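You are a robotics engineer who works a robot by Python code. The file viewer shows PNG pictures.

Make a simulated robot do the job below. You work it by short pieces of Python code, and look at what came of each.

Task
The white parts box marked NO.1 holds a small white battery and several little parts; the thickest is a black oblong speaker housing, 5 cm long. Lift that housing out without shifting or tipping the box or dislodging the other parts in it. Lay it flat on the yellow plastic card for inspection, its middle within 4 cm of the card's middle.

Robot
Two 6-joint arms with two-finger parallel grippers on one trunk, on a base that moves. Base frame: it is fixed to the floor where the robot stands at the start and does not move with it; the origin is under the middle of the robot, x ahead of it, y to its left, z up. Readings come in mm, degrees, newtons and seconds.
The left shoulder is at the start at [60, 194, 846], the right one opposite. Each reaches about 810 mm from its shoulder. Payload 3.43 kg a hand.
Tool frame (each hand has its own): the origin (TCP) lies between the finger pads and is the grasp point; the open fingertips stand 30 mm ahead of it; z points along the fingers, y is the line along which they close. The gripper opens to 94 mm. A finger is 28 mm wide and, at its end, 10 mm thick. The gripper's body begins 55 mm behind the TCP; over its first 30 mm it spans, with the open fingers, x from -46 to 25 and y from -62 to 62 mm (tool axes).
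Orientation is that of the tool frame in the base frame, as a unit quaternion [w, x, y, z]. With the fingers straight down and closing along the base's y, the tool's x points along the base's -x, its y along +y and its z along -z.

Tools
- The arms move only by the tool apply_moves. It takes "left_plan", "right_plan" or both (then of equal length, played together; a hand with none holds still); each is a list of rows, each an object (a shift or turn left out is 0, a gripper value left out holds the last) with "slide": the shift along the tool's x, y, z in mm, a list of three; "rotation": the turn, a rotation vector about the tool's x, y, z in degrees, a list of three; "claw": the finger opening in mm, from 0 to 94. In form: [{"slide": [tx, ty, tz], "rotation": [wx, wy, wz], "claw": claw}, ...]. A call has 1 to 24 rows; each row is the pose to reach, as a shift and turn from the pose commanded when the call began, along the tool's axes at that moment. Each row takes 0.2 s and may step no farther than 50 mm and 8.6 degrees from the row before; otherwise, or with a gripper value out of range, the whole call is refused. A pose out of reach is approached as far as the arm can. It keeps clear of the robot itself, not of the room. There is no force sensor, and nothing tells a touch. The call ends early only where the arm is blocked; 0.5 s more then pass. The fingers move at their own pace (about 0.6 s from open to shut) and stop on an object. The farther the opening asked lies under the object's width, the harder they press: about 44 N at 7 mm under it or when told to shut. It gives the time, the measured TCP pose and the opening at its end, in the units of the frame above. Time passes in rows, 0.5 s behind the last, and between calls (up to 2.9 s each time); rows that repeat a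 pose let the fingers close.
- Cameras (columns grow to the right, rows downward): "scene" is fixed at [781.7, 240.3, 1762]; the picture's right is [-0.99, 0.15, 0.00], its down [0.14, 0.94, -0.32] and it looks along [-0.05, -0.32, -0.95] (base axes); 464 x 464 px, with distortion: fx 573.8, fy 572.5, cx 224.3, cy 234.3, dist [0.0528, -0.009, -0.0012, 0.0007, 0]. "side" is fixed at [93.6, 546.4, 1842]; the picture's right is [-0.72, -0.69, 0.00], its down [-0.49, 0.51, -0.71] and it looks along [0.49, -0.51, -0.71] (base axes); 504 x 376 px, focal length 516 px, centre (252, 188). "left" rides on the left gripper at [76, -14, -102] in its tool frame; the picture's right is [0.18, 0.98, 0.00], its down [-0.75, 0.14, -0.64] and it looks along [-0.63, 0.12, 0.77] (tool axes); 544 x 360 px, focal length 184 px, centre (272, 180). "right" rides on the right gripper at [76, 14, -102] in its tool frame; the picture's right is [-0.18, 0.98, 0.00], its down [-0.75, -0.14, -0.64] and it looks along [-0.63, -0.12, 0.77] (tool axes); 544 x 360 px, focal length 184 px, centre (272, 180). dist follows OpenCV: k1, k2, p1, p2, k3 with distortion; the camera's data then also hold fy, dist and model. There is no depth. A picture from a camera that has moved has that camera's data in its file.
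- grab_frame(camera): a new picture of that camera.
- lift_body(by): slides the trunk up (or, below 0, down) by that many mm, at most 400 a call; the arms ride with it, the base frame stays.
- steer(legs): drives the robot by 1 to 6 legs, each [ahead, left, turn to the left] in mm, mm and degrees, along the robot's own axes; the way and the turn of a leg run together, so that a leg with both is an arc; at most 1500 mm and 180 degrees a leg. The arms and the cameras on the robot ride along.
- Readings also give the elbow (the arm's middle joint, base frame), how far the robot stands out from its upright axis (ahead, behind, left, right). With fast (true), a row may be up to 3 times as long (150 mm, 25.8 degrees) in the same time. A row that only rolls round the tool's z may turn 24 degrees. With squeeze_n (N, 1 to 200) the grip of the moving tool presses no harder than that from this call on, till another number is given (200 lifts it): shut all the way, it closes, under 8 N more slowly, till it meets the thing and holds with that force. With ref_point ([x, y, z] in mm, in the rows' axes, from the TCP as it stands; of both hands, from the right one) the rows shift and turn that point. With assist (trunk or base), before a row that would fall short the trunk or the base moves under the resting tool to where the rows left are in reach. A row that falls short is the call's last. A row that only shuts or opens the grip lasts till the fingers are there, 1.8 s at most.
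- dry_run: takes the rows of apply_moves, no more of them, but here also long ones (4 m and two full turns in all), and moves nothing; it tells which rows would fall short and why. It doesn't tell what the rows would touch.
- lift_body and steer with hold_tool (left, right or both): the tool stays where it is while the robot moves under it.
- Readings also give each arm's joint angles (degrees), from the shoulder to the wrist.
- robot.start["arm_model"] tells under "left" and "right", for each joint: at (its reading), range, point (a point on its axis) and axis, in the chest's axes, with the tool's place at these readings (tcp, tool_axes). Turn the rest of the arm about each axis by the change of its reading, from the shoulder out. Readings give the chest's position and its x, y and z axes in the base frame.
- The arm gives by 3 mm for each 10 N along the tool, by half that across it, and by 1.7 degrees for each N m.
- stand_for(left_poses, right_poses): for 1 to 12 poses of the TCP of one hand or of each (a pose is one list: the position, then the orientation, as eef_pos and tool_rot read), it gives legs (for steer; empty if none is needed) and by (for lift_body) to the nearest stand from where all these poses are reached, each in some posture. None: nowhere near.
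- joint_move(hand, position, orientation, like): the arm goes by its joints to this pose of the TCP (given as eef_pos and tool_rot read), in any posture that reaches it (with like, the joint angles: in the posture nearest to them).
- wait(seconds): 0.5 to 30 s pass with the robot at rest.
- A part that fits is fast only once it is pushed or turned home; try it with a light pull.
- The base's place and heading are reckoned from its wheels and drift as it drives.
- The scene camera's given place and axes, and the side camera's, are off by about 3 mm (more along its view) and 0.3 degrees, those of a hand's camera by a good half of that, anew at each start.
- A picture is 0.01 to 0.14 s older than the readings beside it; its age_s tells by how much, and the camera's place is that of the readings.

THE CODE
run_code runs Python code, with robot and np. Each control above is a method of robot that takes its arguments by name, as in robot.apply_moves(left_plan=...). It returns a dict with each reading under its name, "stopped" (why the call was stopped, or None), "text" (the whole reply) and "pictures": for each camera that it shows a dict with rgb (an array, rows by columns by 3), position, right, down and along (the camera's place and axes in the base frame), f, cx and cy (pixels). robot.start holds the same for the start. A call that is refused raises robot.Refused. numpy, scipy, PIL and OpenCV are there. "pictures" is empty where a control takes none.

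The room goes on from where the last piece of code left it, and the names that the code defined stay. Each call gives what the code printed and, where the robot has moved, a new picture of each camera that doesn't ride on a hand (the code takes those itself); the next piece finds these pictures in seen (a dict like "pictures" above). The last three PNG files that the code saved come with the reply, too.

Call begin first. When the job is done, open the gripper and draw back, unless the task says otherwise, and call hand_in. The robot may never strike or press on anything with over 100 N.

Request:
begin()

```text
The code runs in /workdir/runs/start0.
t: 0.0
left_eef_pos: [440.3, 189.3, 1010.8]
left_tool_rot: [0.0, 0.0, 1.0, 0.0]
left_grip_width: 94.0
left_joint angles: [-19.2, 16.3, 0.0, 70.7, -19.2, 99.3, 17.1]
left_elbow: [175.5, 258.9, 1137.4]
right_eef_pos: [438.1, -206.2, 1028.0]
right_tool_rot: [0.0, 0.0, 1.0, 0.0]
right_grip_width: 94.0
right_joint angles: [-17.9, 16.2, 0.0, 66.5, -19.6, 103.0, 14.4]
right_elbow: [177.4, -261.7, 1137.4]
trunk travel left (down, up): [-275.0, 315.0]
robot x, y, heading: [0.3, -1.1, -0.1]
stands out: [486.0, 309.0, 356.0, 355.0]
chest position: [-1.1, -1.2, 846.6]
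chest axes: [[1.0, 0.0, 0.0], [0.0, 1.0, 0.0], [0.0, 0.0, 1.0]]
at 0 s; pictures: scene, side
```

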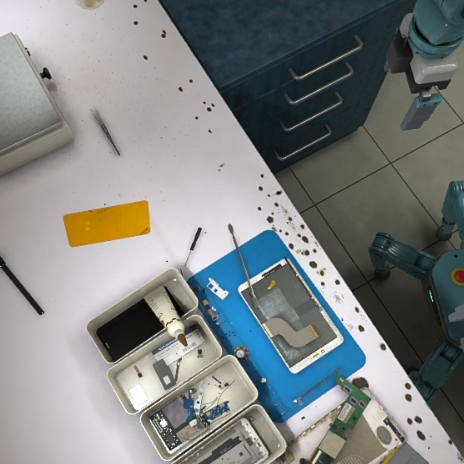

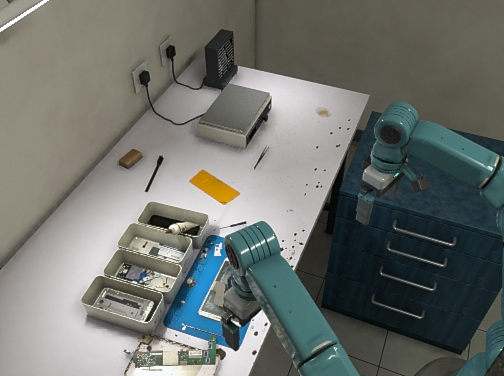

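```python
from PIL import Image
import cv2, json
print(robot.start.keys())
print(robot.start['arm_model'])
P=robot.start['pictures']
for k,v in P.items():
    print(k,{a:b for a,b in v.items() if a!='rgb'})
def save(name,rgb,s=1,box=None):
    im=Image.fromarray(np.asarray(rgb).astype(np.uint8))
    if box: im=im.crop(box)
    im=im.resize((int(im.width*s),int(im.height*s)),Image.LANCZOS)
    im.save(name)
save('a.png',P['scene']['rgb'],4,(50,180,320,464))
save('b.png',P['side']['rgb'],4,(60,150,300,376))
r=robot.grab_frame(camera='left')
print(r['text'])
save('c.png',r['pictures']['left']['rgb'],2)
```

```text
dict_keys(['stopped', 'text', 't', 'left_eef_pos', 'left_tool_rot', 'left_grip_width', 'left_joint angles', 'left_elbow', 'right_eef_pos', 'right_tool_rot', 'right_grip_width', 'right_joint angles', 'right_elbow', 'trunk travel left (down, up)', 'robot x, y, heading', 'stands out', 'chest position', 'chest axes', 'pictures', 'arm_model'])
{'left': {'at': [-19.18, 16.31, 0.0, 70.7, -19.15, 99.29, 17.11], 'range': [[-129.0, 129.0], [-84.0, 118.0], [0.0, 0.0], [2.0, 147.0], [-164.0, 164.0], [-115.0, 115.0], [-172.0, 172.0]], 'point': [[60.0, 140.8, -146.8], [60.0, 194.4, 0.0], [85.4, 217.6, 89.2], [176.2, 257.9, 291.9], [259.4, 244.3, 339.0], [439.9, 188.8, 369.9], [439.9, 188.8, 299.9]], 'axis': [[0.0, 0.3429, 0.9394], [0.3285, 0.8872, -0.3239], [0.0, 0.0, 0.0], [0.3285, 0.8872, -0.3239], [-0.9432, 0.2903, -0.1615], [0.2941, 0.9558, -0.0001], [0.0001, 0.0001, 1.0]], 'slides': [False, False, False, False, False, False, False], 'tcp': [439.9, 188.7, 164.9], 'tool_axes': [[-1.0, 0.0, 0.0001], [0.0, 1.0, -0.0001], [-0.0001, -0.0001, -1.0]]}, 'right': {'at': [-17.91, 16.17, 0.0, 66.48, -19.56, 102.99, 14.42], 'range': [[-129.0, 129.0], [-84.0, 118.0], [0.0, 0.0], [2.0,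 147.0], [-164.0, 164.0], [-115.0, 115.0], [-172.0, 172.0]], 'point': [[60.0, -140.8, -146.8], [60.0, -194.4, 0.0], [85.3, -218.2, 89.0], [176.4, -260.6, 291.2], [257.2, -252.0, 343.5], [437.8, -205.5, 386.5], [437.7, -205.5, 316.5]], 'axis': [[0.0, 0.3429, -0.9394], [-0.3075, 0.8939, 0.3263], [0.0, 0.0, 0.0], [-0.3075, 0.8939, 0.3263], [0.9438, 0.2427, 0.2246], [-0.2491, 0.9685, 0.0], [-0.0001, 0.0, -1.0]], 'slides': [False, False, False, False, False, False, False], 'tcp': [437.7, -205.5, 181.5], 'tool_axes': [[-1.0, 0.0, 0.0001], [0.0, 1.0, 0.0], [-0.0001, 0.0, -1.0]]}}
scene {'position': array([ 781.7,  240.3, 1762. ]), 'right': array([-0.9889,  0.1483,  0.    ]), 'down': array([ 0.1404,  0.9359, -0.323 ]), 'along': array([-0.0479, -0.3194, -0.9464]), 'f': 573.8, 'cx': 224.3, 'cy': 234.3, 'fy': 572.5, 'dist': array([ 0.0528, -0.009 , -0.0012,  0.0007,  0.    ]), 'model': 'radial', 'age_s': 0.063}
right {'position': array([ 361.3, -190.5, 1130.4]), 'right': array([ 1.850e-01,  9.827e-01, -3.000e-04]), 'down': array([ 0.7539, -0.1417,  0.6416]), 'along': array([ 0.6305, -0.1189, -0.7671]), 'f': 183.8, 'cx': 272.0, 'cy': 180.0, 'age_s': 0.049}
left {'position': array([ 364.2,  175.5, 1113.9]), 'right': array([-0.1854,  0.9827, -0.0014]), 'down': array([0.7536, 0.143 , 0.6416]), 'along': array([ 0.6307,  0.118 , -0.767 ]), 'f': 183.8, 'cx': 272.0, 'cy': 180.0, 'age_s': 0.042}
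side {'position': array([  93.6,  546.4, 1842. ]), 'right': array([-0.7223, -0.6916,  0.    ]), 'down': array([-0.4884,  0.5102, -0.7079]), 'along': array([ 0.4896, -0.5114, -0.7063]), 'f': 516.5, 'cx': 252.0, 'cy': 188.0, 'age_s': 0.087}
taken
at 0 s; pictures: a.png, b.png, c.png
```

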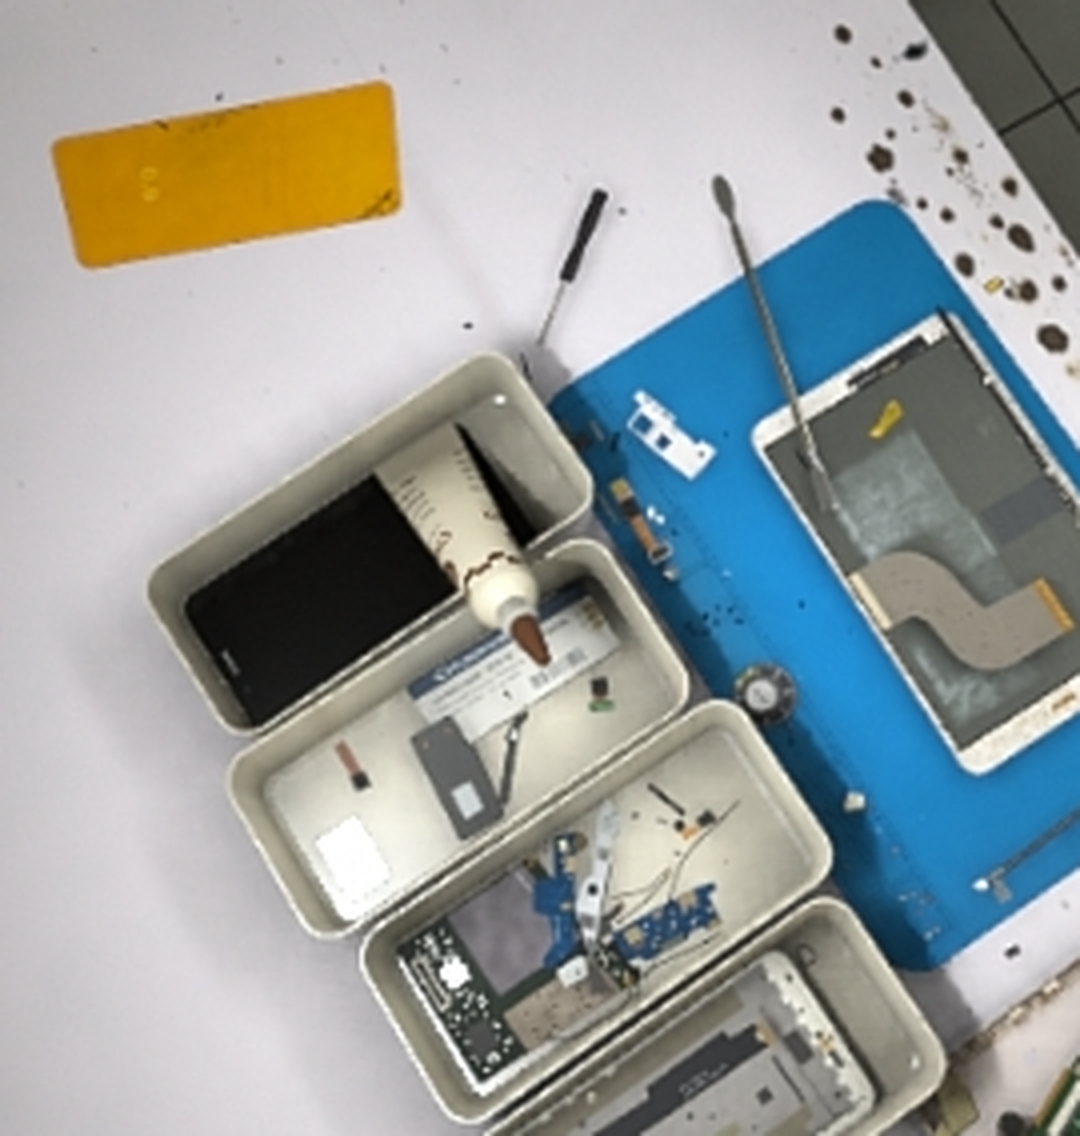

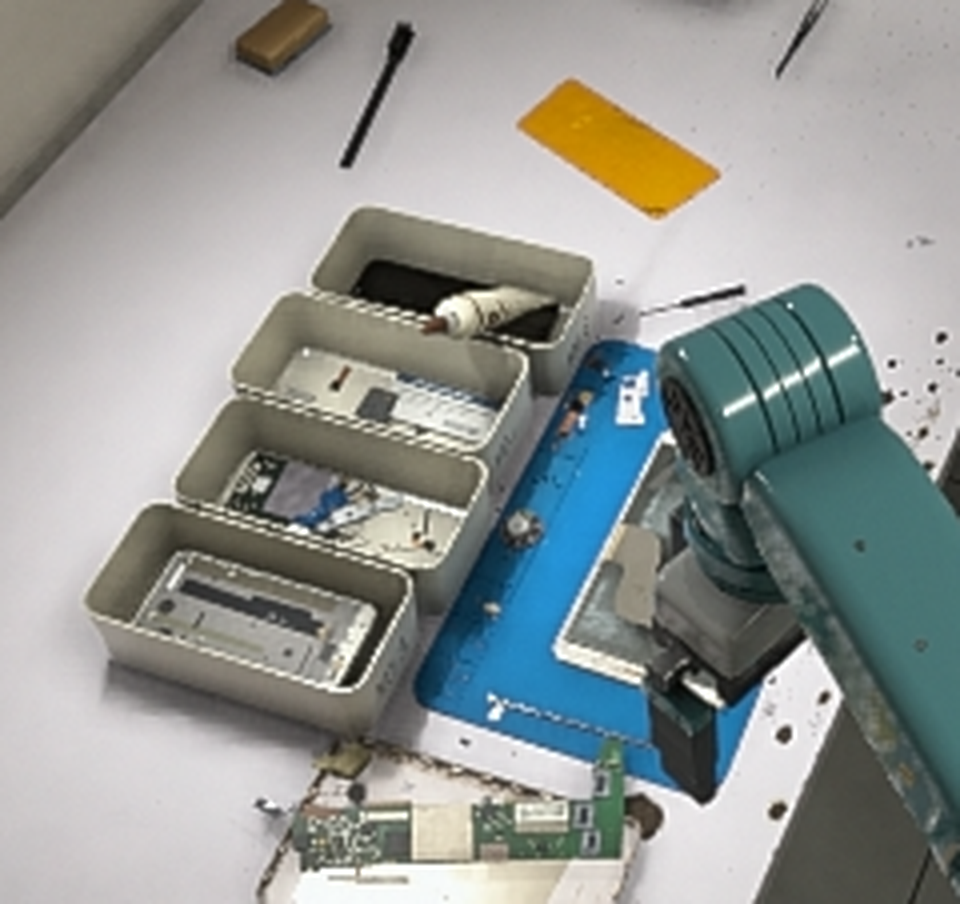

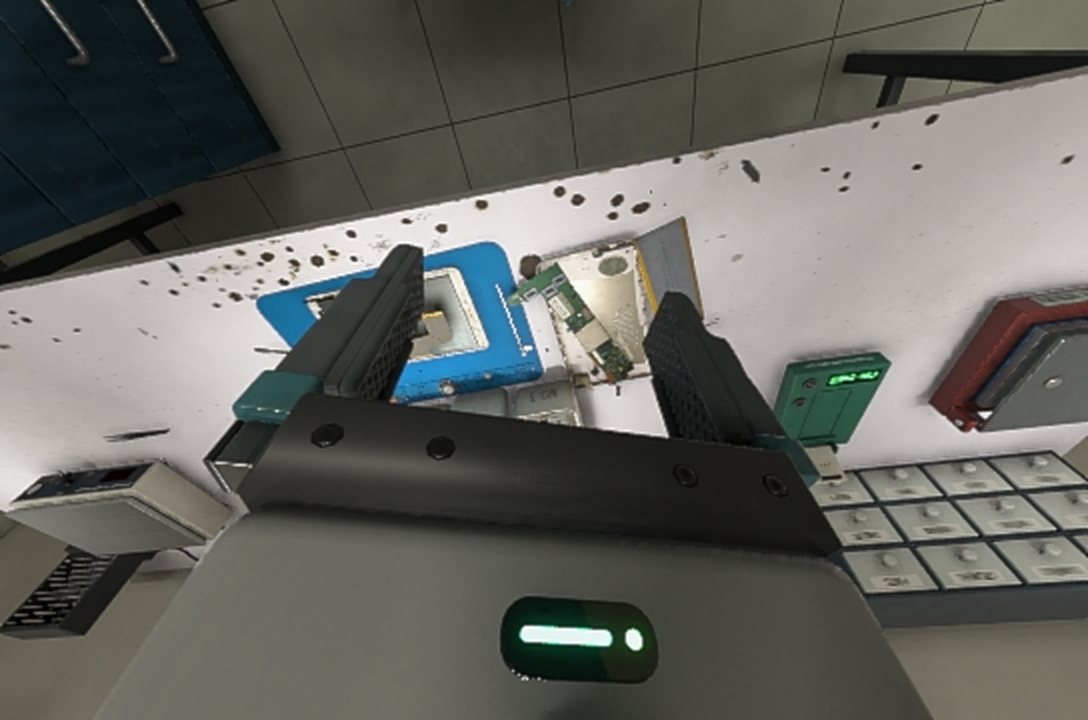

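```python
from scipy.spatial.transform import Rotation as Rot
def ray(c,u,v):
    if 'dist' in c and c['dist'] is not None:
        K=np.array([[c['f'],0,c['cx']],[0,c.get('fy',c['f']),c['cy']],[0,0,1.]])
        x,y=cv2.undistortPoints(np.array([[[u,v]]],float),K,np.array(c['dist'],float))[0,0]
    else:
        x=(u-c['cx'])/c['f'];y=(v-c['cy'])/c['f']
    d=np.array(c['right'])*x+np.array(c['down'])*y+np.array(c['along'])
    return np.array(c['position'],float),d/np.linalg.norm(d)
def onz(c,u,v,z):
    o,d=ray(c,u,v);return o+d*(z-o[2])/d[2]
def proj(c,p):
    p=np.atleast_2d(p)-np.array(c['position'])
    X=np.stack([p@c['right'],p@c['down'],p@c['along']],1)
    if 'dist' in c and c['dist'] is not None:
        K=np.array([[c['f'],0,c['cx']],[0,c.get('fy',c['f']),c['cy']],[0,0,1.]])
        return cv2.projectPoints(X,np.zeros(3),np.zeros(3),K,np.array(c['dist'],float))[0][:,0]
    return np.stack([X[:,0]/X[:,2]*c['f']+c['cx'],X[:,1]/X[:,2]*c['f']+c['cy']],1)
def tri(obs):
    A=np.zeros((3,3));b=np.zeros(3);rs=[]
    for c,u,v in obs:
        o,d=ray(c,u,v);M=np.eye(3)-np.outer(d,d);A+=M;b+=M@o;rs.append((o,M))
    p=np.linalg.solve(A,b)
    return p,[round(float(np.linalg.norm(M@(p-o))),1) for o,M in rs]
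np.set_printoptions(precision=1,suppress=True)
S0=P['scene'];D0=P['side']
def sa(x,y): return (S0,50+x/4-.5,180+y/4-.5)
def sb(x,y): return (D0,60+x/4-.5,150+y/4-.5)
for n,a,b in [('card1',(52,143),(570,77)),('card2',(390,79),(722,175)),('card3',(403,213),(657,219)),('card4',(83,271),(517,127)),
  ('screwdr',(601,192),(745,290)),('gluetip',(543,662),(424,328)),('pinkpart',(350,762),(341,378)),('round',(763,692),(521,527)),('white',(854,801),(492,608)),
  ('box2 far-left',(232,775),(285,294)),('box2 far-right',(325,937),(232,380)),('box2 near',(600,542),(525,355)),('box2 near2',(690,700),(487,453))]:
    print(n,*tri([sa(*a),sb(*b)]))
save('a.png',S0['rgb'],8,(95,290,235,425))
save('b.png',D0['rgb'],8,(105,195,225,300))
r=robot.grab_frame(camera='right')
save('c.png',r['pictures']['right']['rgb'],2)
```

```text
card1 [1023.4 -191.1  748.9] [7.0, 7.0]
card2 [ 863.8 -199.7  747.1] [5.5, 5.5]
card3 [ 863.9 -131.1  751.3] [7.0, 7.0]
card4 [1013.2 -126.6  747. ] [7.5, 7.5]
screwdr [ 771.5 -128.1  749.1] [6.5, 6.5]
gluetip [820.6 102.9 866.7] [5.8, 5.8]
pinkpart [913.3 115.9 750.6] [5.4, 5.4]
round [733.2 113.2 753. ] [5.6, 5.6]
white [702.  164.2 751.8] [5.5, 5.5]
box2 far-left [953.  120.8 809.2] [5.4, 5.4]
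box2 far-right [921.9 187.6 805.5] [6.2, 6.2]
box2 near [793.3  49.9 816.7] [5.9, 5.9]
box2 near2 [763.9 114.  800.3] [9.7, 9.7]
at 0 s; pictures: a.png, b.png, c.png
```

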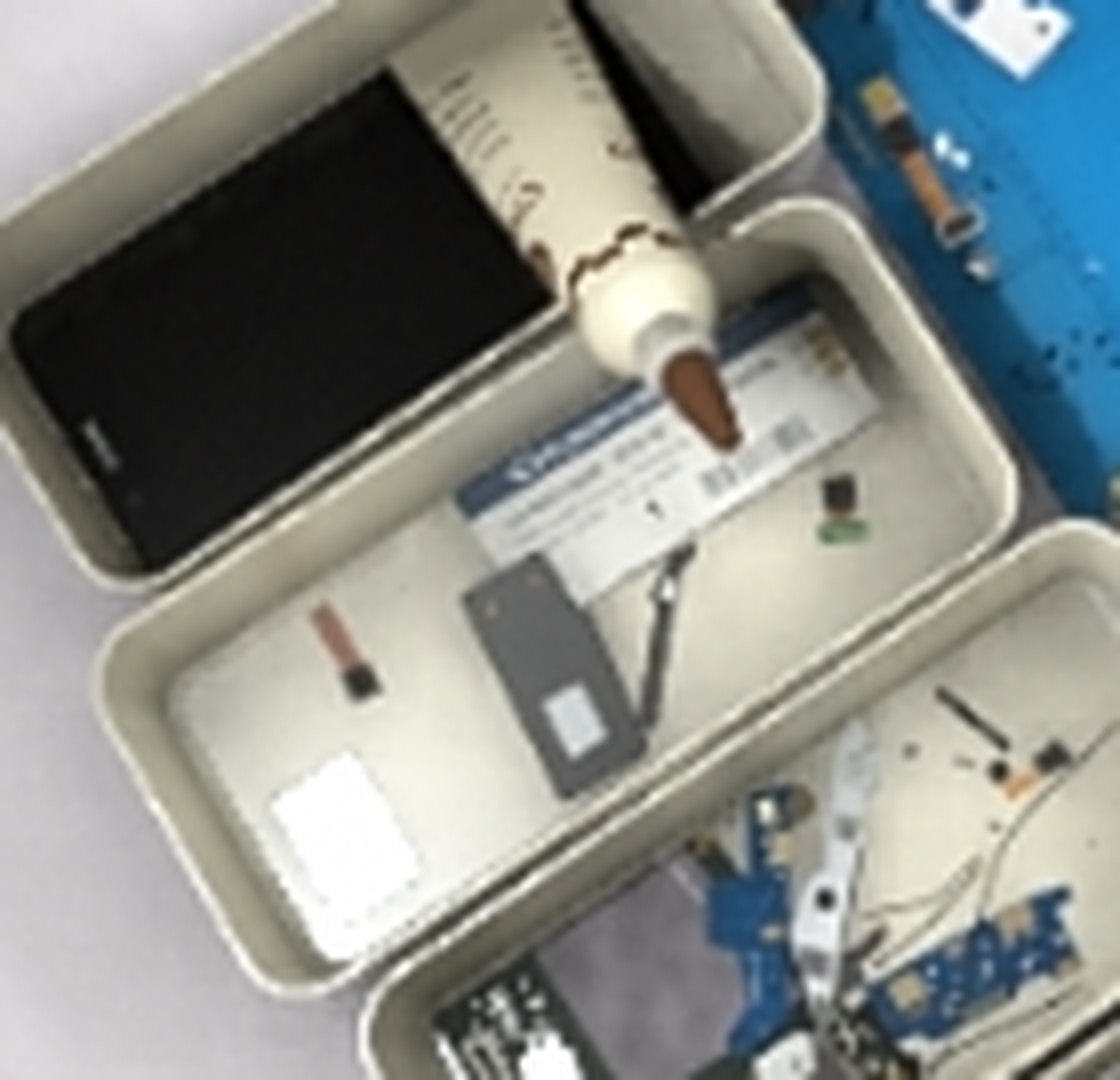

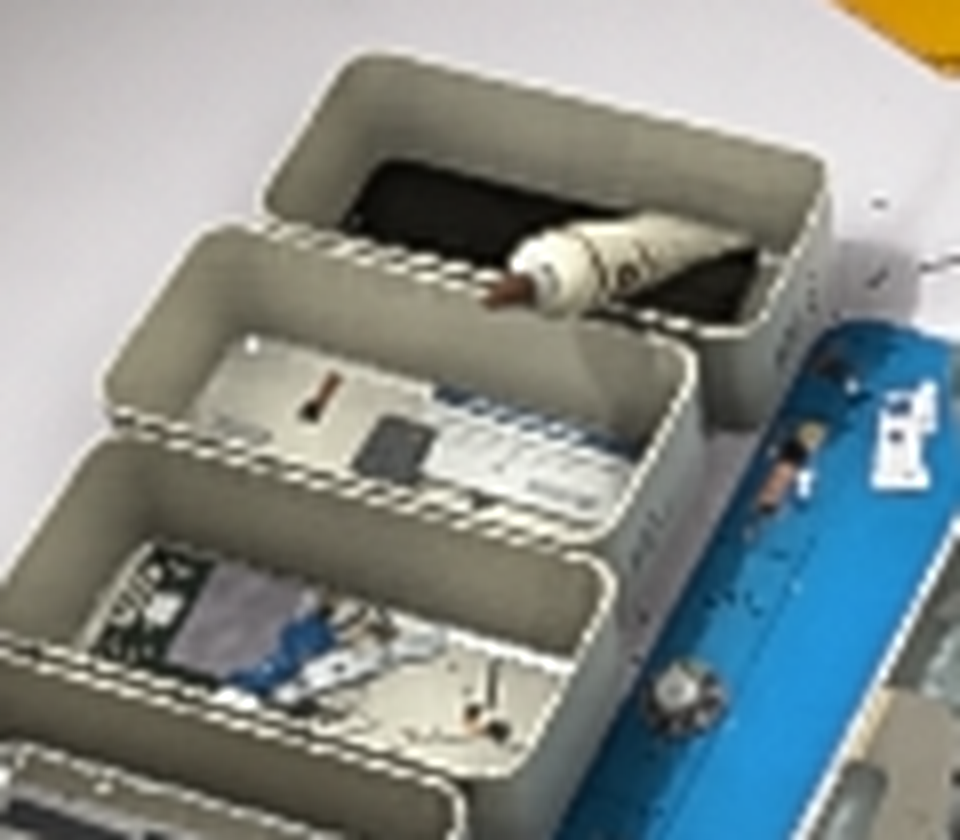

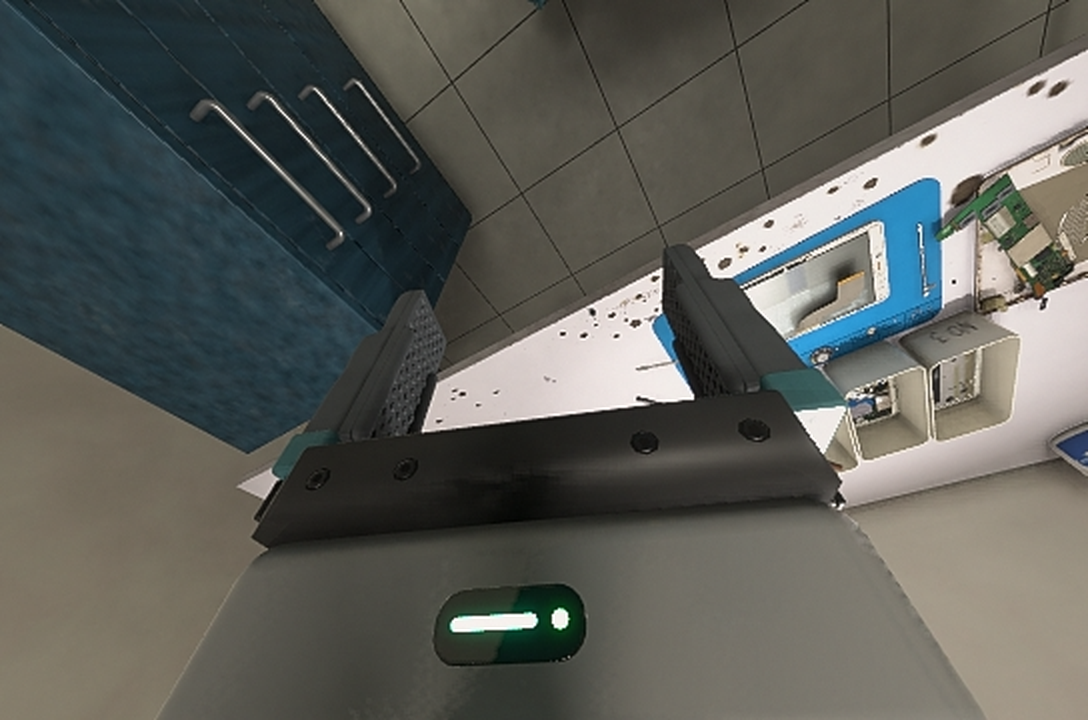

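```python
def sa8(x,y): return (S0,95+x/8-.5,290+y/8-.5)
for n,xy,z in [('h1',(462,597),757),('h2',(540,550),757),('h3',(648,755),757),('h4',(565,800),757),('bat1',(455,495),755),('bat2',(810,290),755),('bat3',(880,410),755),('bat4',(585,603),755),('flex1',(690,548),753),('flex2',(648,720),753),
 ('rimA',(105,660),809),('rimB',(290,995),809),('rimC',(1015,510),809),('rimD',(810,205),809),('gtip',(728,440),865)]:
    print(n,onz(*sa8(*xy),z))
for uv in [(160,3),(275,172),(460,455)]:
    print('edge',onz(S0,*uv,750))
for uv in [(275,172),(363,125)]: print('cab floor',onz(S0,*uv,0))
R0=r['pictures']['right']
print(tri([(D0,340,192),(R0,247/2,453/2)]))
print(robot.stand_for(left_poses=[[862,125,785,0,0,1,0],[940,-160,785,0,0,1,0]]))
print(robot.stand_for(right_poses=[[862,125,785,0,0,1,0],[940,-160,785,0,0,1,0]]))
save('a.png',S0['rgb'],2.4)
save('b.png',D0['rgb'],2.4)
```

```text
h1 [887.9 115.8 757. ]
h2 [870.3 108.5 757. ]
h3 [852.5 154.3 757. ]
h4 [870.9 160.8 757. ]
bat1 [887.3  93.9 755. ]
bat2 [805.6  61.3 755. ]
bat3 [794.   89.5 755. ]
bat4 [862.2 120.8 755. ]
flex1 [838.6 112.4 753. ]
flex2 [851.9 146.8 753. ]
rimA [954.9 123.8 809. ]
rimB [924.  193.6 809. ]
rimC [768.8 121.8 809. ]
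rimD [802.   53.2 809. ]
gtip [822.5 107.3 865. ]
edge [ 788.9 -639.2  750. ]
edge [ 614.7 -212.8  750. ]
edge [408.3 331.5 750. ]
cab floor [ 490.9 -548.6    0. ]
cab floor [ 160.3 -678.1    0. ]
(array([ 420. , -153. , 1111.6]), [71.2, 71.2])
{'stopped': None, 'text': 'legs: [[300.0, -75.0, 0.0], [0.0, 0.0, -60.0]]\nby: 0.0', 'legs': [[300.0, -75.0, 0.0], [0.0, 0.0, -60.0]], 'by': 0.0, 'pictures': {}}
{'stopped': None, 'text': 'legs: [[300.0, 0.0, 0.0], [0.0, 0.0, 30.0]]\nby: 200.0', 'legs': [[300.0, 0.0, 0.0], [0.0, 0.0, 30.0]], 'by': 200.0, 'pictures': {}}
at 0 s; pictures: scene, side, a.png, b.png
```

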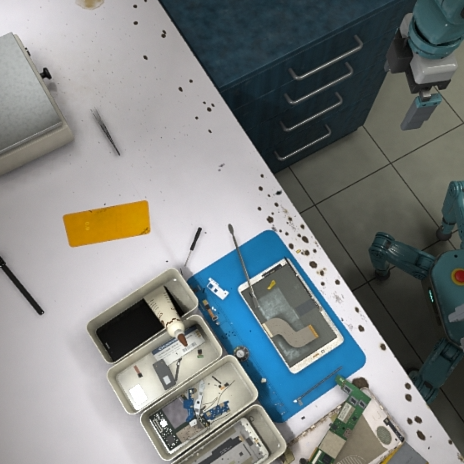

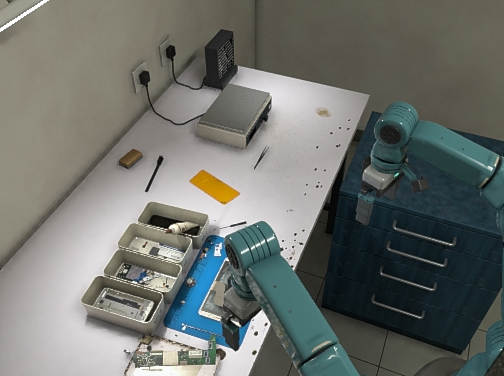

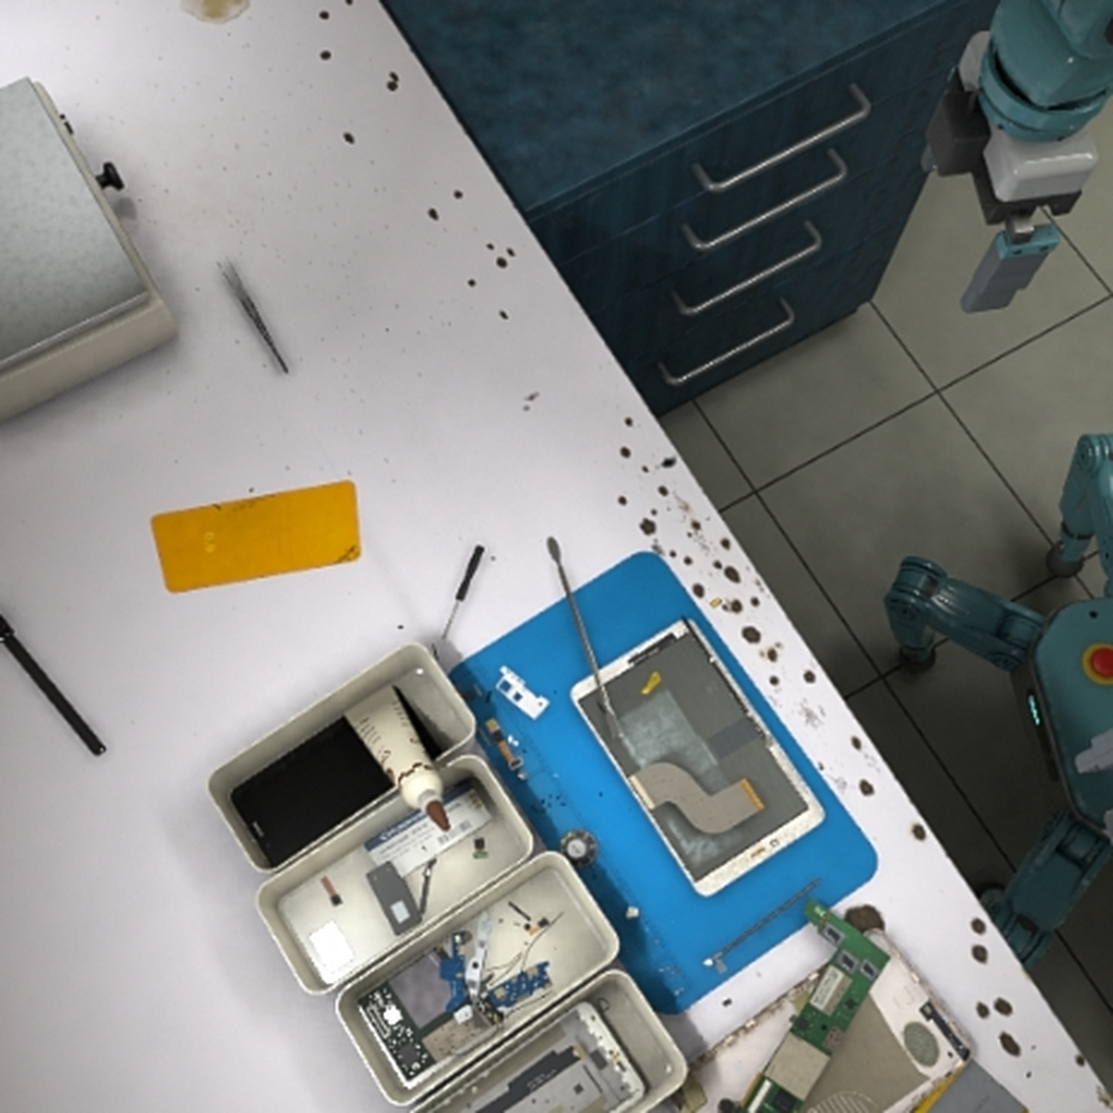

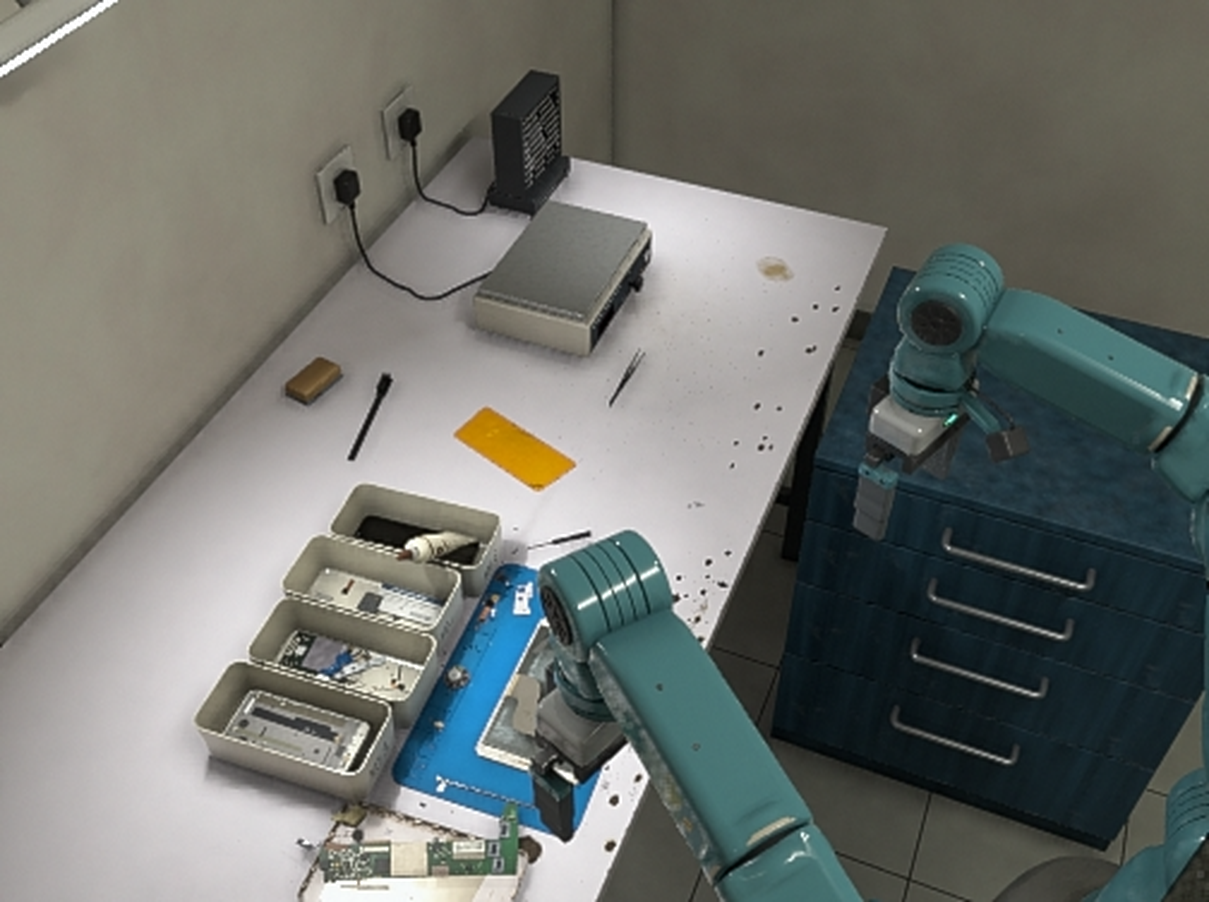

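```python
L0=P['left']
print('left table foot',onz(L0,845/2,65/2,30), 'robot body front',onz(S0,424,285,450),onz(S0,424,285,700),'knee',onz(S0,370,250,350))
r=robot.steer(legs=[[0,0,21.5],[200,-120,0]])
print(r['text'])
```

```text
left table foot [257.9 858.   30. ] robot body front [274.   -9.6 450. ] [370.7  38.  700. ] knee [ 346.8 -138.5  350. ]
t: 6.4
left_eef_pos: [566.5, 297.6, 1011.6]
left_tool_rot: [0.0, -0.187, 0.982, 0.0]
left_grip_width: 94.0
left_joint angles: [-19.2, 16.3, 0.0, 70.8, -19.1, 99.2, 17.2]
left_elbow: [298.2, 264.5, 1135.4]
right_eef_pos: [709.7, -68.4, 1028.2]
right_tool_rot: [-0.001, -0.187, 0.982, 0.0]
right_grip_width: 94.0
right_joint angles: [-17.9, 16.2, 0.0, 66.5, -19.6, 103.0, 14.5]
right_elbow: [487.4, -217.9, 1138.5]
trunk travel left (down, up): [-275.0, 315.0]
robot x, y, heading: [230.0, -39.4, 21.5]
stands out: [485.0, 308.0, 355.0, 356.0]
chest position: [227.7, -38.7, 846.0]
chest axes: [[0.93, 0.3676, 0.0002], [-0.3676, 0.93, 0.0001], [-0.0002, -0.0002, 1.0]]
at 6 s; pictures: scene, side
```

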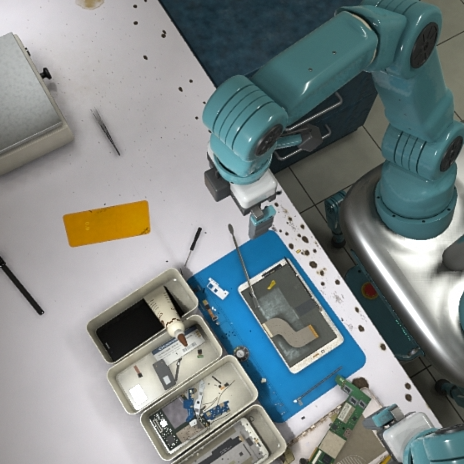

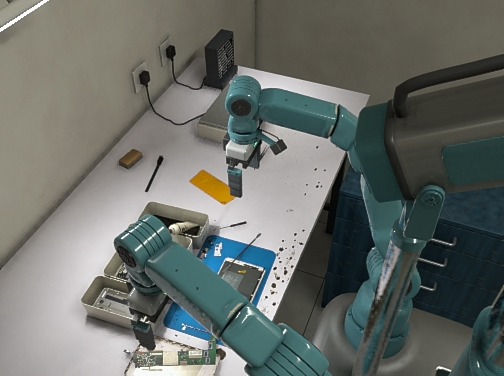

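```python
TH=np.radians(21.5)
N=np.array([np.cos(TH),np.sin(TH),0]);T=np.array([-np.sin(TH),np.cos(TH),0]);Z=np.array([0,0,1.])
B=np.stack([N,T,Z],1)
def W(n,t,z): return B@np.array([n,t,z],float)
def ntz(p): return np.asarray(p)@B
def q2R(q): return Rot.from_quat([q[1],q[2],q[3],q[0]]).as_matrix()
def R2q(R):
    q=Rot.from_matrix(R).as_quat();return [q[3],q[0],q[1],q[2]]
state={}
def upd(r):
    for h in('left','right'):
        if h+'_eef_pos' in r: state[h]=(np.array(r[h+'_eef_pos'],float),q2R(r[h+'_tool_rot']))
    state['r']=r
    return r
upd(r)
def rv(axis,deg): return Rot.from_rotvec(np.asarray(axis,float)*np.radians(deg)).as_matrix()
Rdown=np.stack([-N,T,-Z],1)
def rows_to(h,p,R,step=30,astep=6,claw=None,hold=1,nmin=1):
    p0,R0=state[h]
    d=R0.T@(np.asarray(p)-p0); w=Rot.from_matrix(R0.T@R).as_rotvec(degrees=True)
    n=int(max(nmin,np.ceil(np.linalg.norm(d)/step),np.ceil(np.linalg.norm(w)/astep)))
    rows=[{'slide':(d*k/n).tolist(),'rotation':(w*k/n).tolist()} for k in range(1,n+1)]
    rows+= [dict(rows[-1]) for _ in range(hold)]
    if claw is not None:
        for x in rows: x['claw']=claw
    return rows
def show(h):
    p,R=state[h];r=state['r']
    print(h,'ntz',ntz(p),'x',np.round(ntz(R[:,0])*100),'y',np.round(ntz(R[:,1])*100),'z',np.round(ntz(R[:,2])*100),'grip',r.get(h+'_grip_width'),'j',r.get(h+'_joint angles'),'stopped',r['stopped'])
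def go(h,p,R=None,step=30,astep=6,claw=None,hold=1,nmin=1,**kw):
    if R is None: R=state[h][1]
    while True:
        rows=rows_to(h,p,R,step,astep,claw,hold,nmin)
        last=len(rows)<=24
        if not last: rows=rows[:min(22,len(rows)-hold-1)]
        r=upd(robot.apply_moves(**{h+'_plan':rows},**kw))
        if last or r['stopped']: break
    show(h);return r
def dry(h,p,R):
    rows=rows_to(h,p,R,60,12,hold=0)
    print(robot.dry_run(**{h+'_plan':rows})['text'])
def grab(c):
    return robot.grab_frame(camera=c)['pictures'][c]
def saveup(name,c,s=2,box=None):
    im=Image.fromarray(c['rgb'])
    if box: im=im.crop(box)
    im.resize((int(im.width*s),int(im.height*s)),Image.LANCZOS).save(name)
show('right');show('left')
Rlook=rv(T,-20)@Rdown
print(ntz(Rlook[:,2]))
dry('right',W(740,-200,950),Rlook)
```

```text
right ntz [ 635.2 -323.7 1028.2] x [-100.   -0.    0.] y [ -0. 100.   0.] z [  -0.    0. -100.] grip 94.0 j [-17.9, 16.2, 0.0, 66.5, -19.6, 103.0, 14.5] stopped None
left ntz [ 636.2   69.3 1011.6] x [-100.   -0.    0.] y [ -0. 100.   0.] z [   0.    0. -100.] grip 94.0 j [-19.2, 16.3, 0.0, 70.8, -19.1, 99.2, 17.2] stopped None
[ 0.3 -0.  -0.9]
every row is in reach
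at 6 s; pictures: scene, side
```

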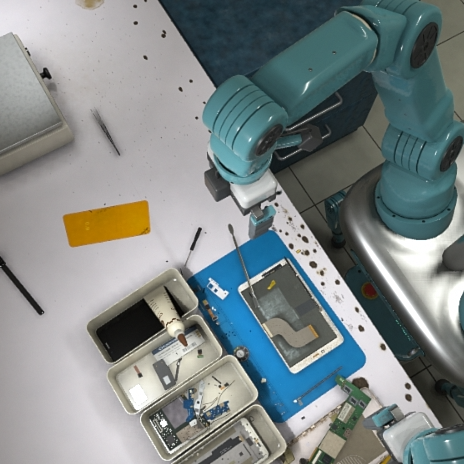

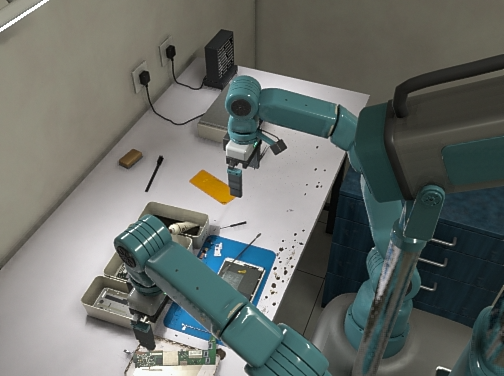

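```python
go('right',W(700,-210,950),Rlook)
go('right',W(690,-210,870),Rlook)
C1=grab('right');print(ntz(C1['position']))
Image.fromarray(C1['rgb'][::-1,::-1]).resize((1360,900),Image.LANCZOS).save('a.png')
```

```text
right ntz [ 698.4 -211.2  949.6] x [-94.   0. -34.] y [  0. 100.  -0.] z [ 34.  -1. -94.] grip 94.0 j [-28.2, 19.9, 0.0, 86.4, -29.3, 67.0, 34.9] stopped None
right ntz [ 690.7 -210.   869.2] x [-94.  -0. -34.] y [ -1. 100.   1.] z [ 34.   1. -94.] grip 94.0 j [-25.1, 20.4, 0.0, 101.5, -33.1, 51.8, 40.8] stopped None
[ 584.7 -195.   939.9]
at 9 s; pictures: scene, side, a.png
```

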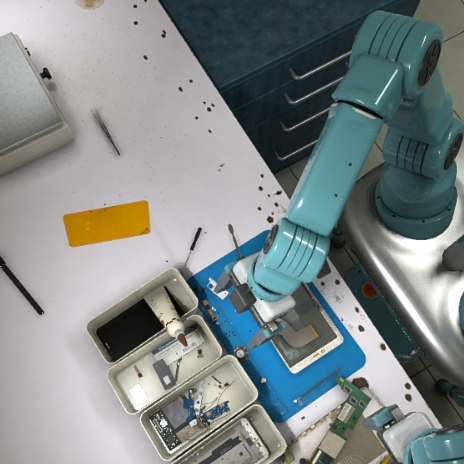

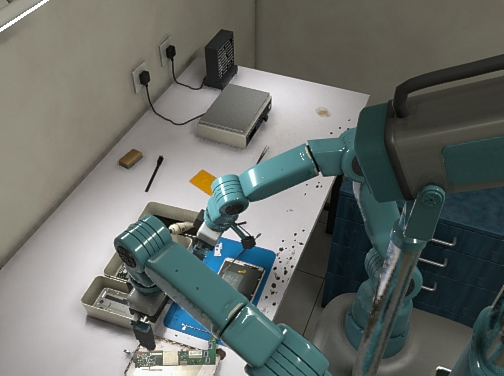

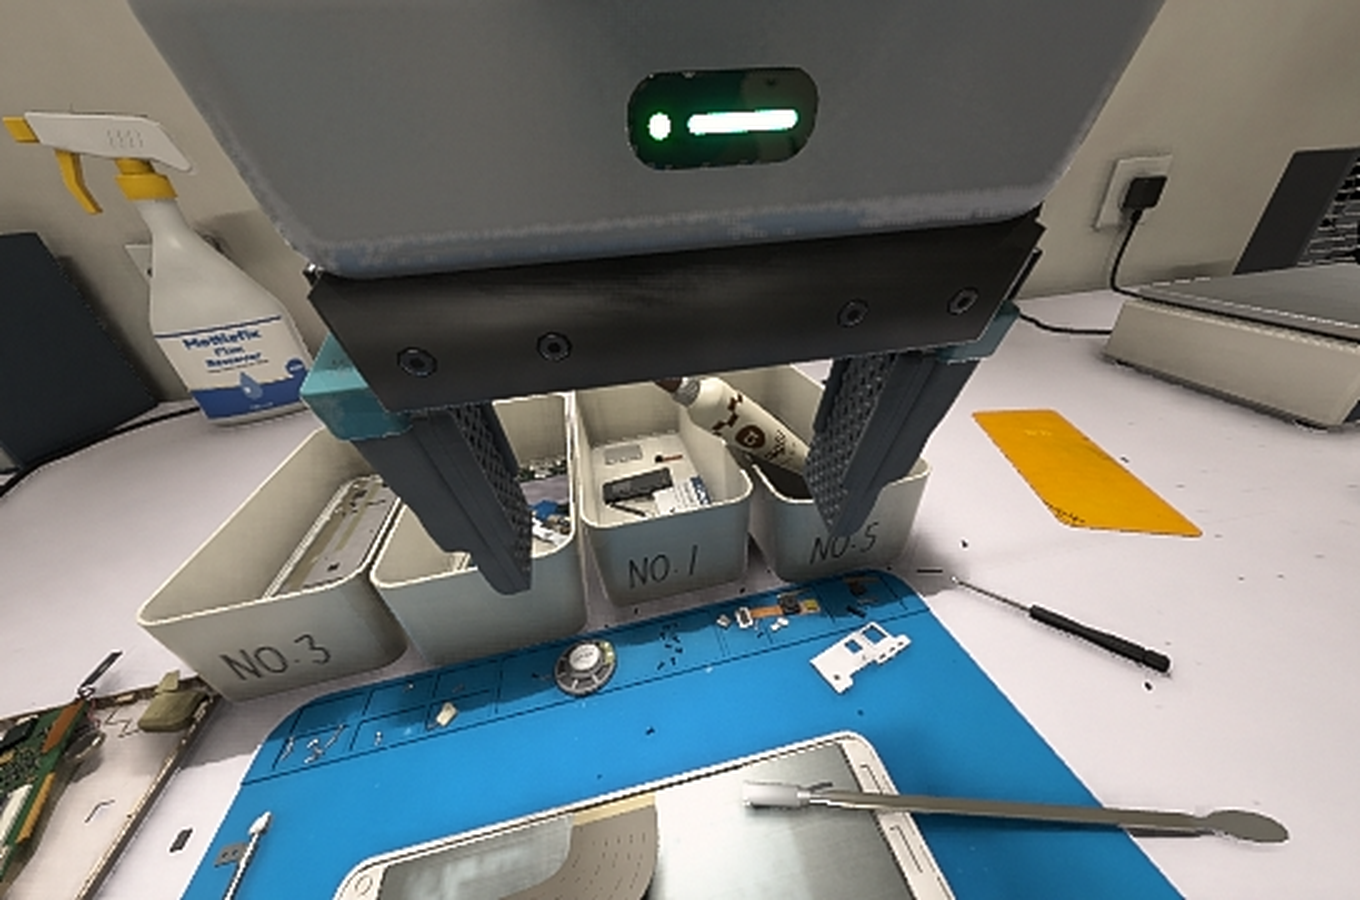

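```python
def c1(x,y,c=None): return (c or C1,543-(x/2.5-.5),359-(y/2.5-.5))
print('spray',ntz(onz(*c1(250,422),750)))
go('right',W(720,-230,980),Rdown)
Rl=rv(N,-70)@Rdown
dry('left',W(740,-60,1010),Rl)
Rg=np.stack([-T,-N,-Z],1)
dry('right',W(720,-230,980),Rg)
dry('right',W(860,-192,785),Rg)
dry('right',W(817,-494,785),Rg)
```

```text
spray [1091.6  194.9  750. ]
right ntz [ 721.2 -228.9  979.4] x [-100.    0.    0.] y [  0. 100.   0.] z [  -0.    0. -100.] grip 94.0 j [-22.8, 38.7, 0.0, 45.6, -18.8, 103.1, 19.9] stopped None
every row is in reach
every row is in reach
right hand would fall short: row 6, 7, 8 (row 6: the arm is stretched; short by 16.0 mm and 6.0 degrees; no clear posture reaches the last pose from here; it does with the base 100.0 mm ahead and 0.0 to the left; it does with the tool turned by [11.0, -28.0, 0.0] degrees about the base axes; with assist the robot looks for a place from which the rows are in reach)
right hand would fall short: row 8 (row 8: the arm is stretched; short by 3.0 mm and 1.0 degrees; another posture of the arm reaches the last pose; with assist the robot looks for a place from which the rows are in reach)
at 11 s; pictures: scene, side
```

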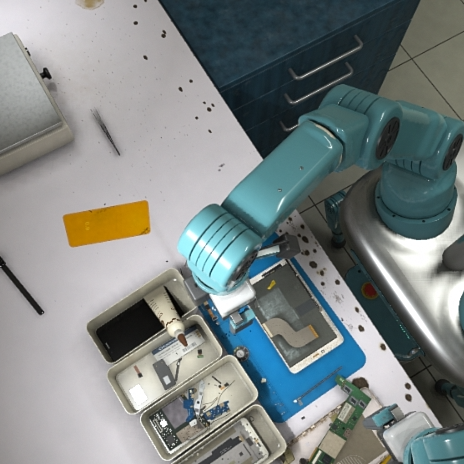

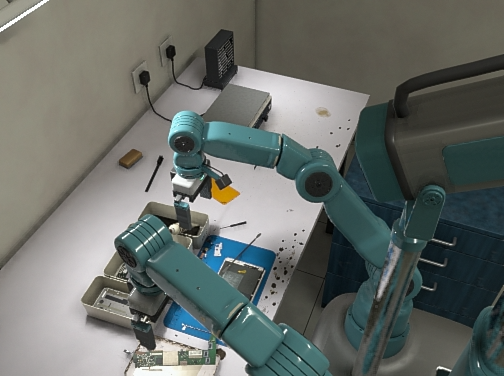

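```python
S1=seen['scene'];D1=seen['side']
for z in (600,650,700,750):
    print(z,[ntz(onz(S1,u,v,z)) for u,v in [(339,210),(365,270),(400,325),(430,372)]], [ntz(onz(D1,u,v,z)) for u,v in [(335,300),(318,340),(305,372)]])
print(ntz(state['r']['chest position']))
save('a.png',S1['rgb'],4,(280,100,464,464))
save('b.png',D1['rgb'],4,(250,200,504,376))
```

```text
600 [array([ 374.1, -330.1,  600. ]), array([ 402.2, -190.8,  600. ]), array([407.1, -60.9, 600. ]), array([411.1,  43.2, 600. ])] [array([ 376. , -355.6,  600. ]), array([ 383.9, -220.2,  600. ]), array([ 388.2, -123.6,  600. ])]
650 [array([ 393. , -318.6,  650. ]), array([ 420. , -185.3,  650. ]), array([424.7, -60.9, 650. ]), array([428.5,  38.7, 650. ])] [array([ 372.4, -322.2,  650. ]), array([ 380.1, -192.3,  650. ]), array([384.2, -99.5, 650. ])]
700 [array([ 412. , -307.1,  700. ]), array([ 437.8, -179.8,  700. ]), array([442.3, -61. , 700. ]), array([445.9,  34.1, 700. ])] [array([ 368.9, -288.8,  700. ]), array([ 376.2, -164.3,  700. ]), array([380.1, -75.5, 700. ])]
750 [array([ 431. , -295.6,  750. ]), array([ 455.5, -174.3,  750. ]), array([459.8, -61.1, 750. ]), array([463.3,  29.5, 750. ])] [array([ 365.3, -255.4,  750. ]), array([ 372.3, -136.4,  750. ]), array([376.1, -51.4, 750. ])]
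[ 198.2 -119.5  846. ]
at 11 s; pictures: a.png, b.png
```

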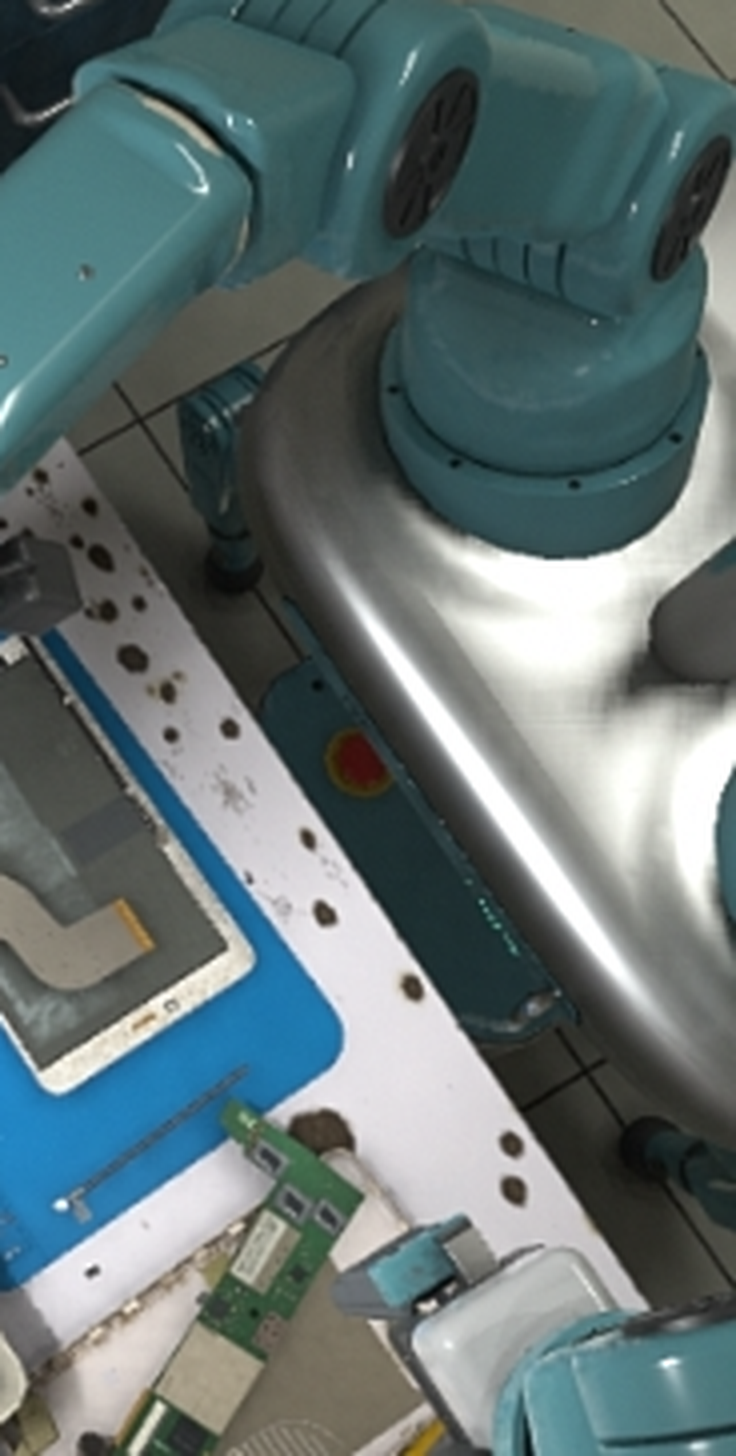

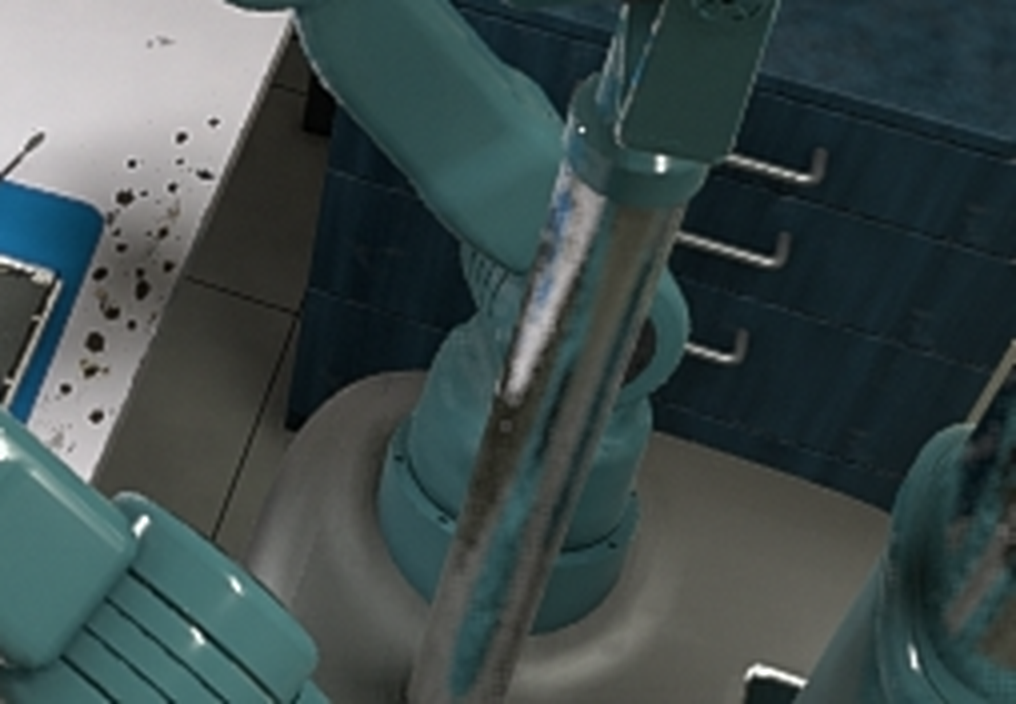

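```python
r=upd(robot.lift_body(by=180));print(r['text'])
r=upd(robot.steer(legs=[[0,90,0]]));print(r['text']);print(ntz(r['chest position']))
```

```text
t: 13.4
left_eef_pos: [568.7, 298.4, 1189.5]
left_tool_rot: [0.0, -0.187, 0.982, 0.0]
left_grip_width: 94.0
left_joint angles: [-19.2, 16.3, 0.0, 70.7, -19.1, 99.3, 17.1]
left_elbow: [297.2, 266.2, 1317.5]
right_eef_pos: [755.6, 52.0, 1158.6]
right_tool_rot: [-0.001, -0.186, 0.983, 0.001]
right_grip_width: 94.0
right_joint angles: [-22.8, 38.7, 0.0, 45.5, -18.9, 103.2, 19.9]
right_elbow: [549.6, -116.1, 1268.1]
trunk travel left (down, up): [-455.0, 135.0]
robot x, y, heading: [230.2, -39.5, 21.5]
stands out: [570.0, 308.0, 355.0, 356.0]
chest position: [229.5, -39.3, 1024.5]
chest axes: [[0.93, 0.3677, -0.0004], [-0.3677, 0.93, -0.0001], [0.0004, 0.0002, 1.0]]
t: 15.8
left_eef_pos: [535.7, 381.4, 1190.9]
left_tool_rot: [0.0, -0.187, 0.982, 0.001]
left_grip_width: 94.0
left_joint angles: [-19.2, 16.3, 0.0, 70.6, -19.1, 99.4, 17.1]
left_elbow: [263.2, 350.3, 1316.9]
right_eef_pos: [723.9, 134.3, 1159.5]
right_tool_rot: [-0.001, -0.186, 0.983, 0.001]
right_grip_width: 94.0
right_joint angles: [-22.9, 39.0, 0.0, 44.9, -18.9, 103.5, 19.8]
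right_elbow: [513.3, -30.9, 1268.7]
trunk travel left (down, up): [-454.0, 136.0]
robot x, y, heading: [195.1, 43.6, 21.5]
stands out: [570.0, 300.0, 354.0, 354.0]
chest position: [195.3, 43.2, 1025.4]
chest axes: [[0.93, 0.3675, -0.0002], [-0.3675, 0.93, 0.0011], [0.0006, -0.001, 1.0]]
[ 197.5  -31.4 1025.4]
at 16 s; pictures: scene, side
```

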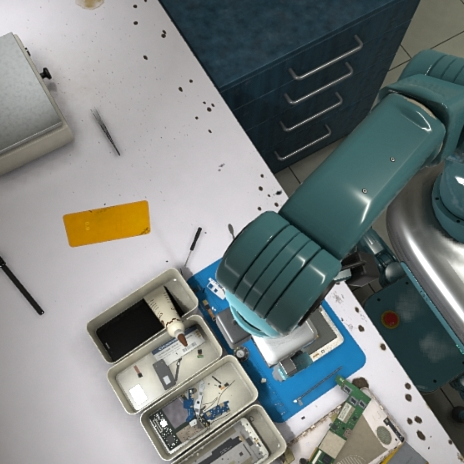

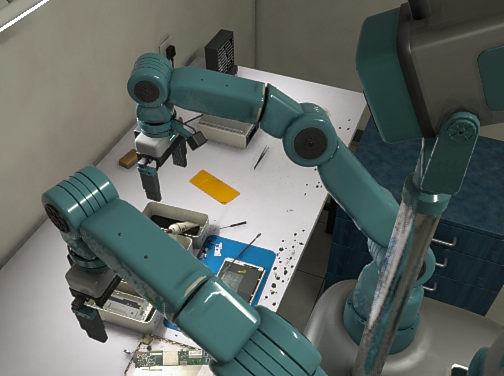

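```python
S2=seen['scene'];D2=seen['side']
for z in (750,780,810,840):
    print(z,[ntz(onz(S2,u,v,z)) for u,v in [(402,262),(430,305),(455,340)]], [ntz(onz(D2,u,v,z)) for u,v in [(318,310),(305,335)]])
save('a.png',S2['rgb'],4,(300,160,464,464))
```

```text
750 [array([ 388.9, -153.4,  750. ]), array([393.1, -64. , 750. ]), array([393.2,   7. , 750. ])] [array([ 395.7, -212.6,  750. ]), array([ 404.1, -137.1,  750. ])]
780 [array([ 401.5, -150.7,  780. ]), array([405.6, -64. , 780. ]), array([405.7,   5. , 780. ])] [array([ 392.7, -193.7,  780. ]), array([ 400.8, -120.3,  780. ])]
810 [array([ 414.2, -148. ,  810. ]), array([418.1, -63.9, 810. ]), array([418.2,   2.9, 810. ])] [array([ 389.7, -174.8,  810. ]), array([ 397.6, -103.5,  810. ])]
840 [array([ 426.8, -145.3,  840. ]), array([430.7, -63.9, 840. ]), array([430.7,   0.8, 840. ])] [array([ 386.8, -156. ,  840. ]), array([394.4, -86.7, 840. ])]
at 16 s; pictures: a.png
```

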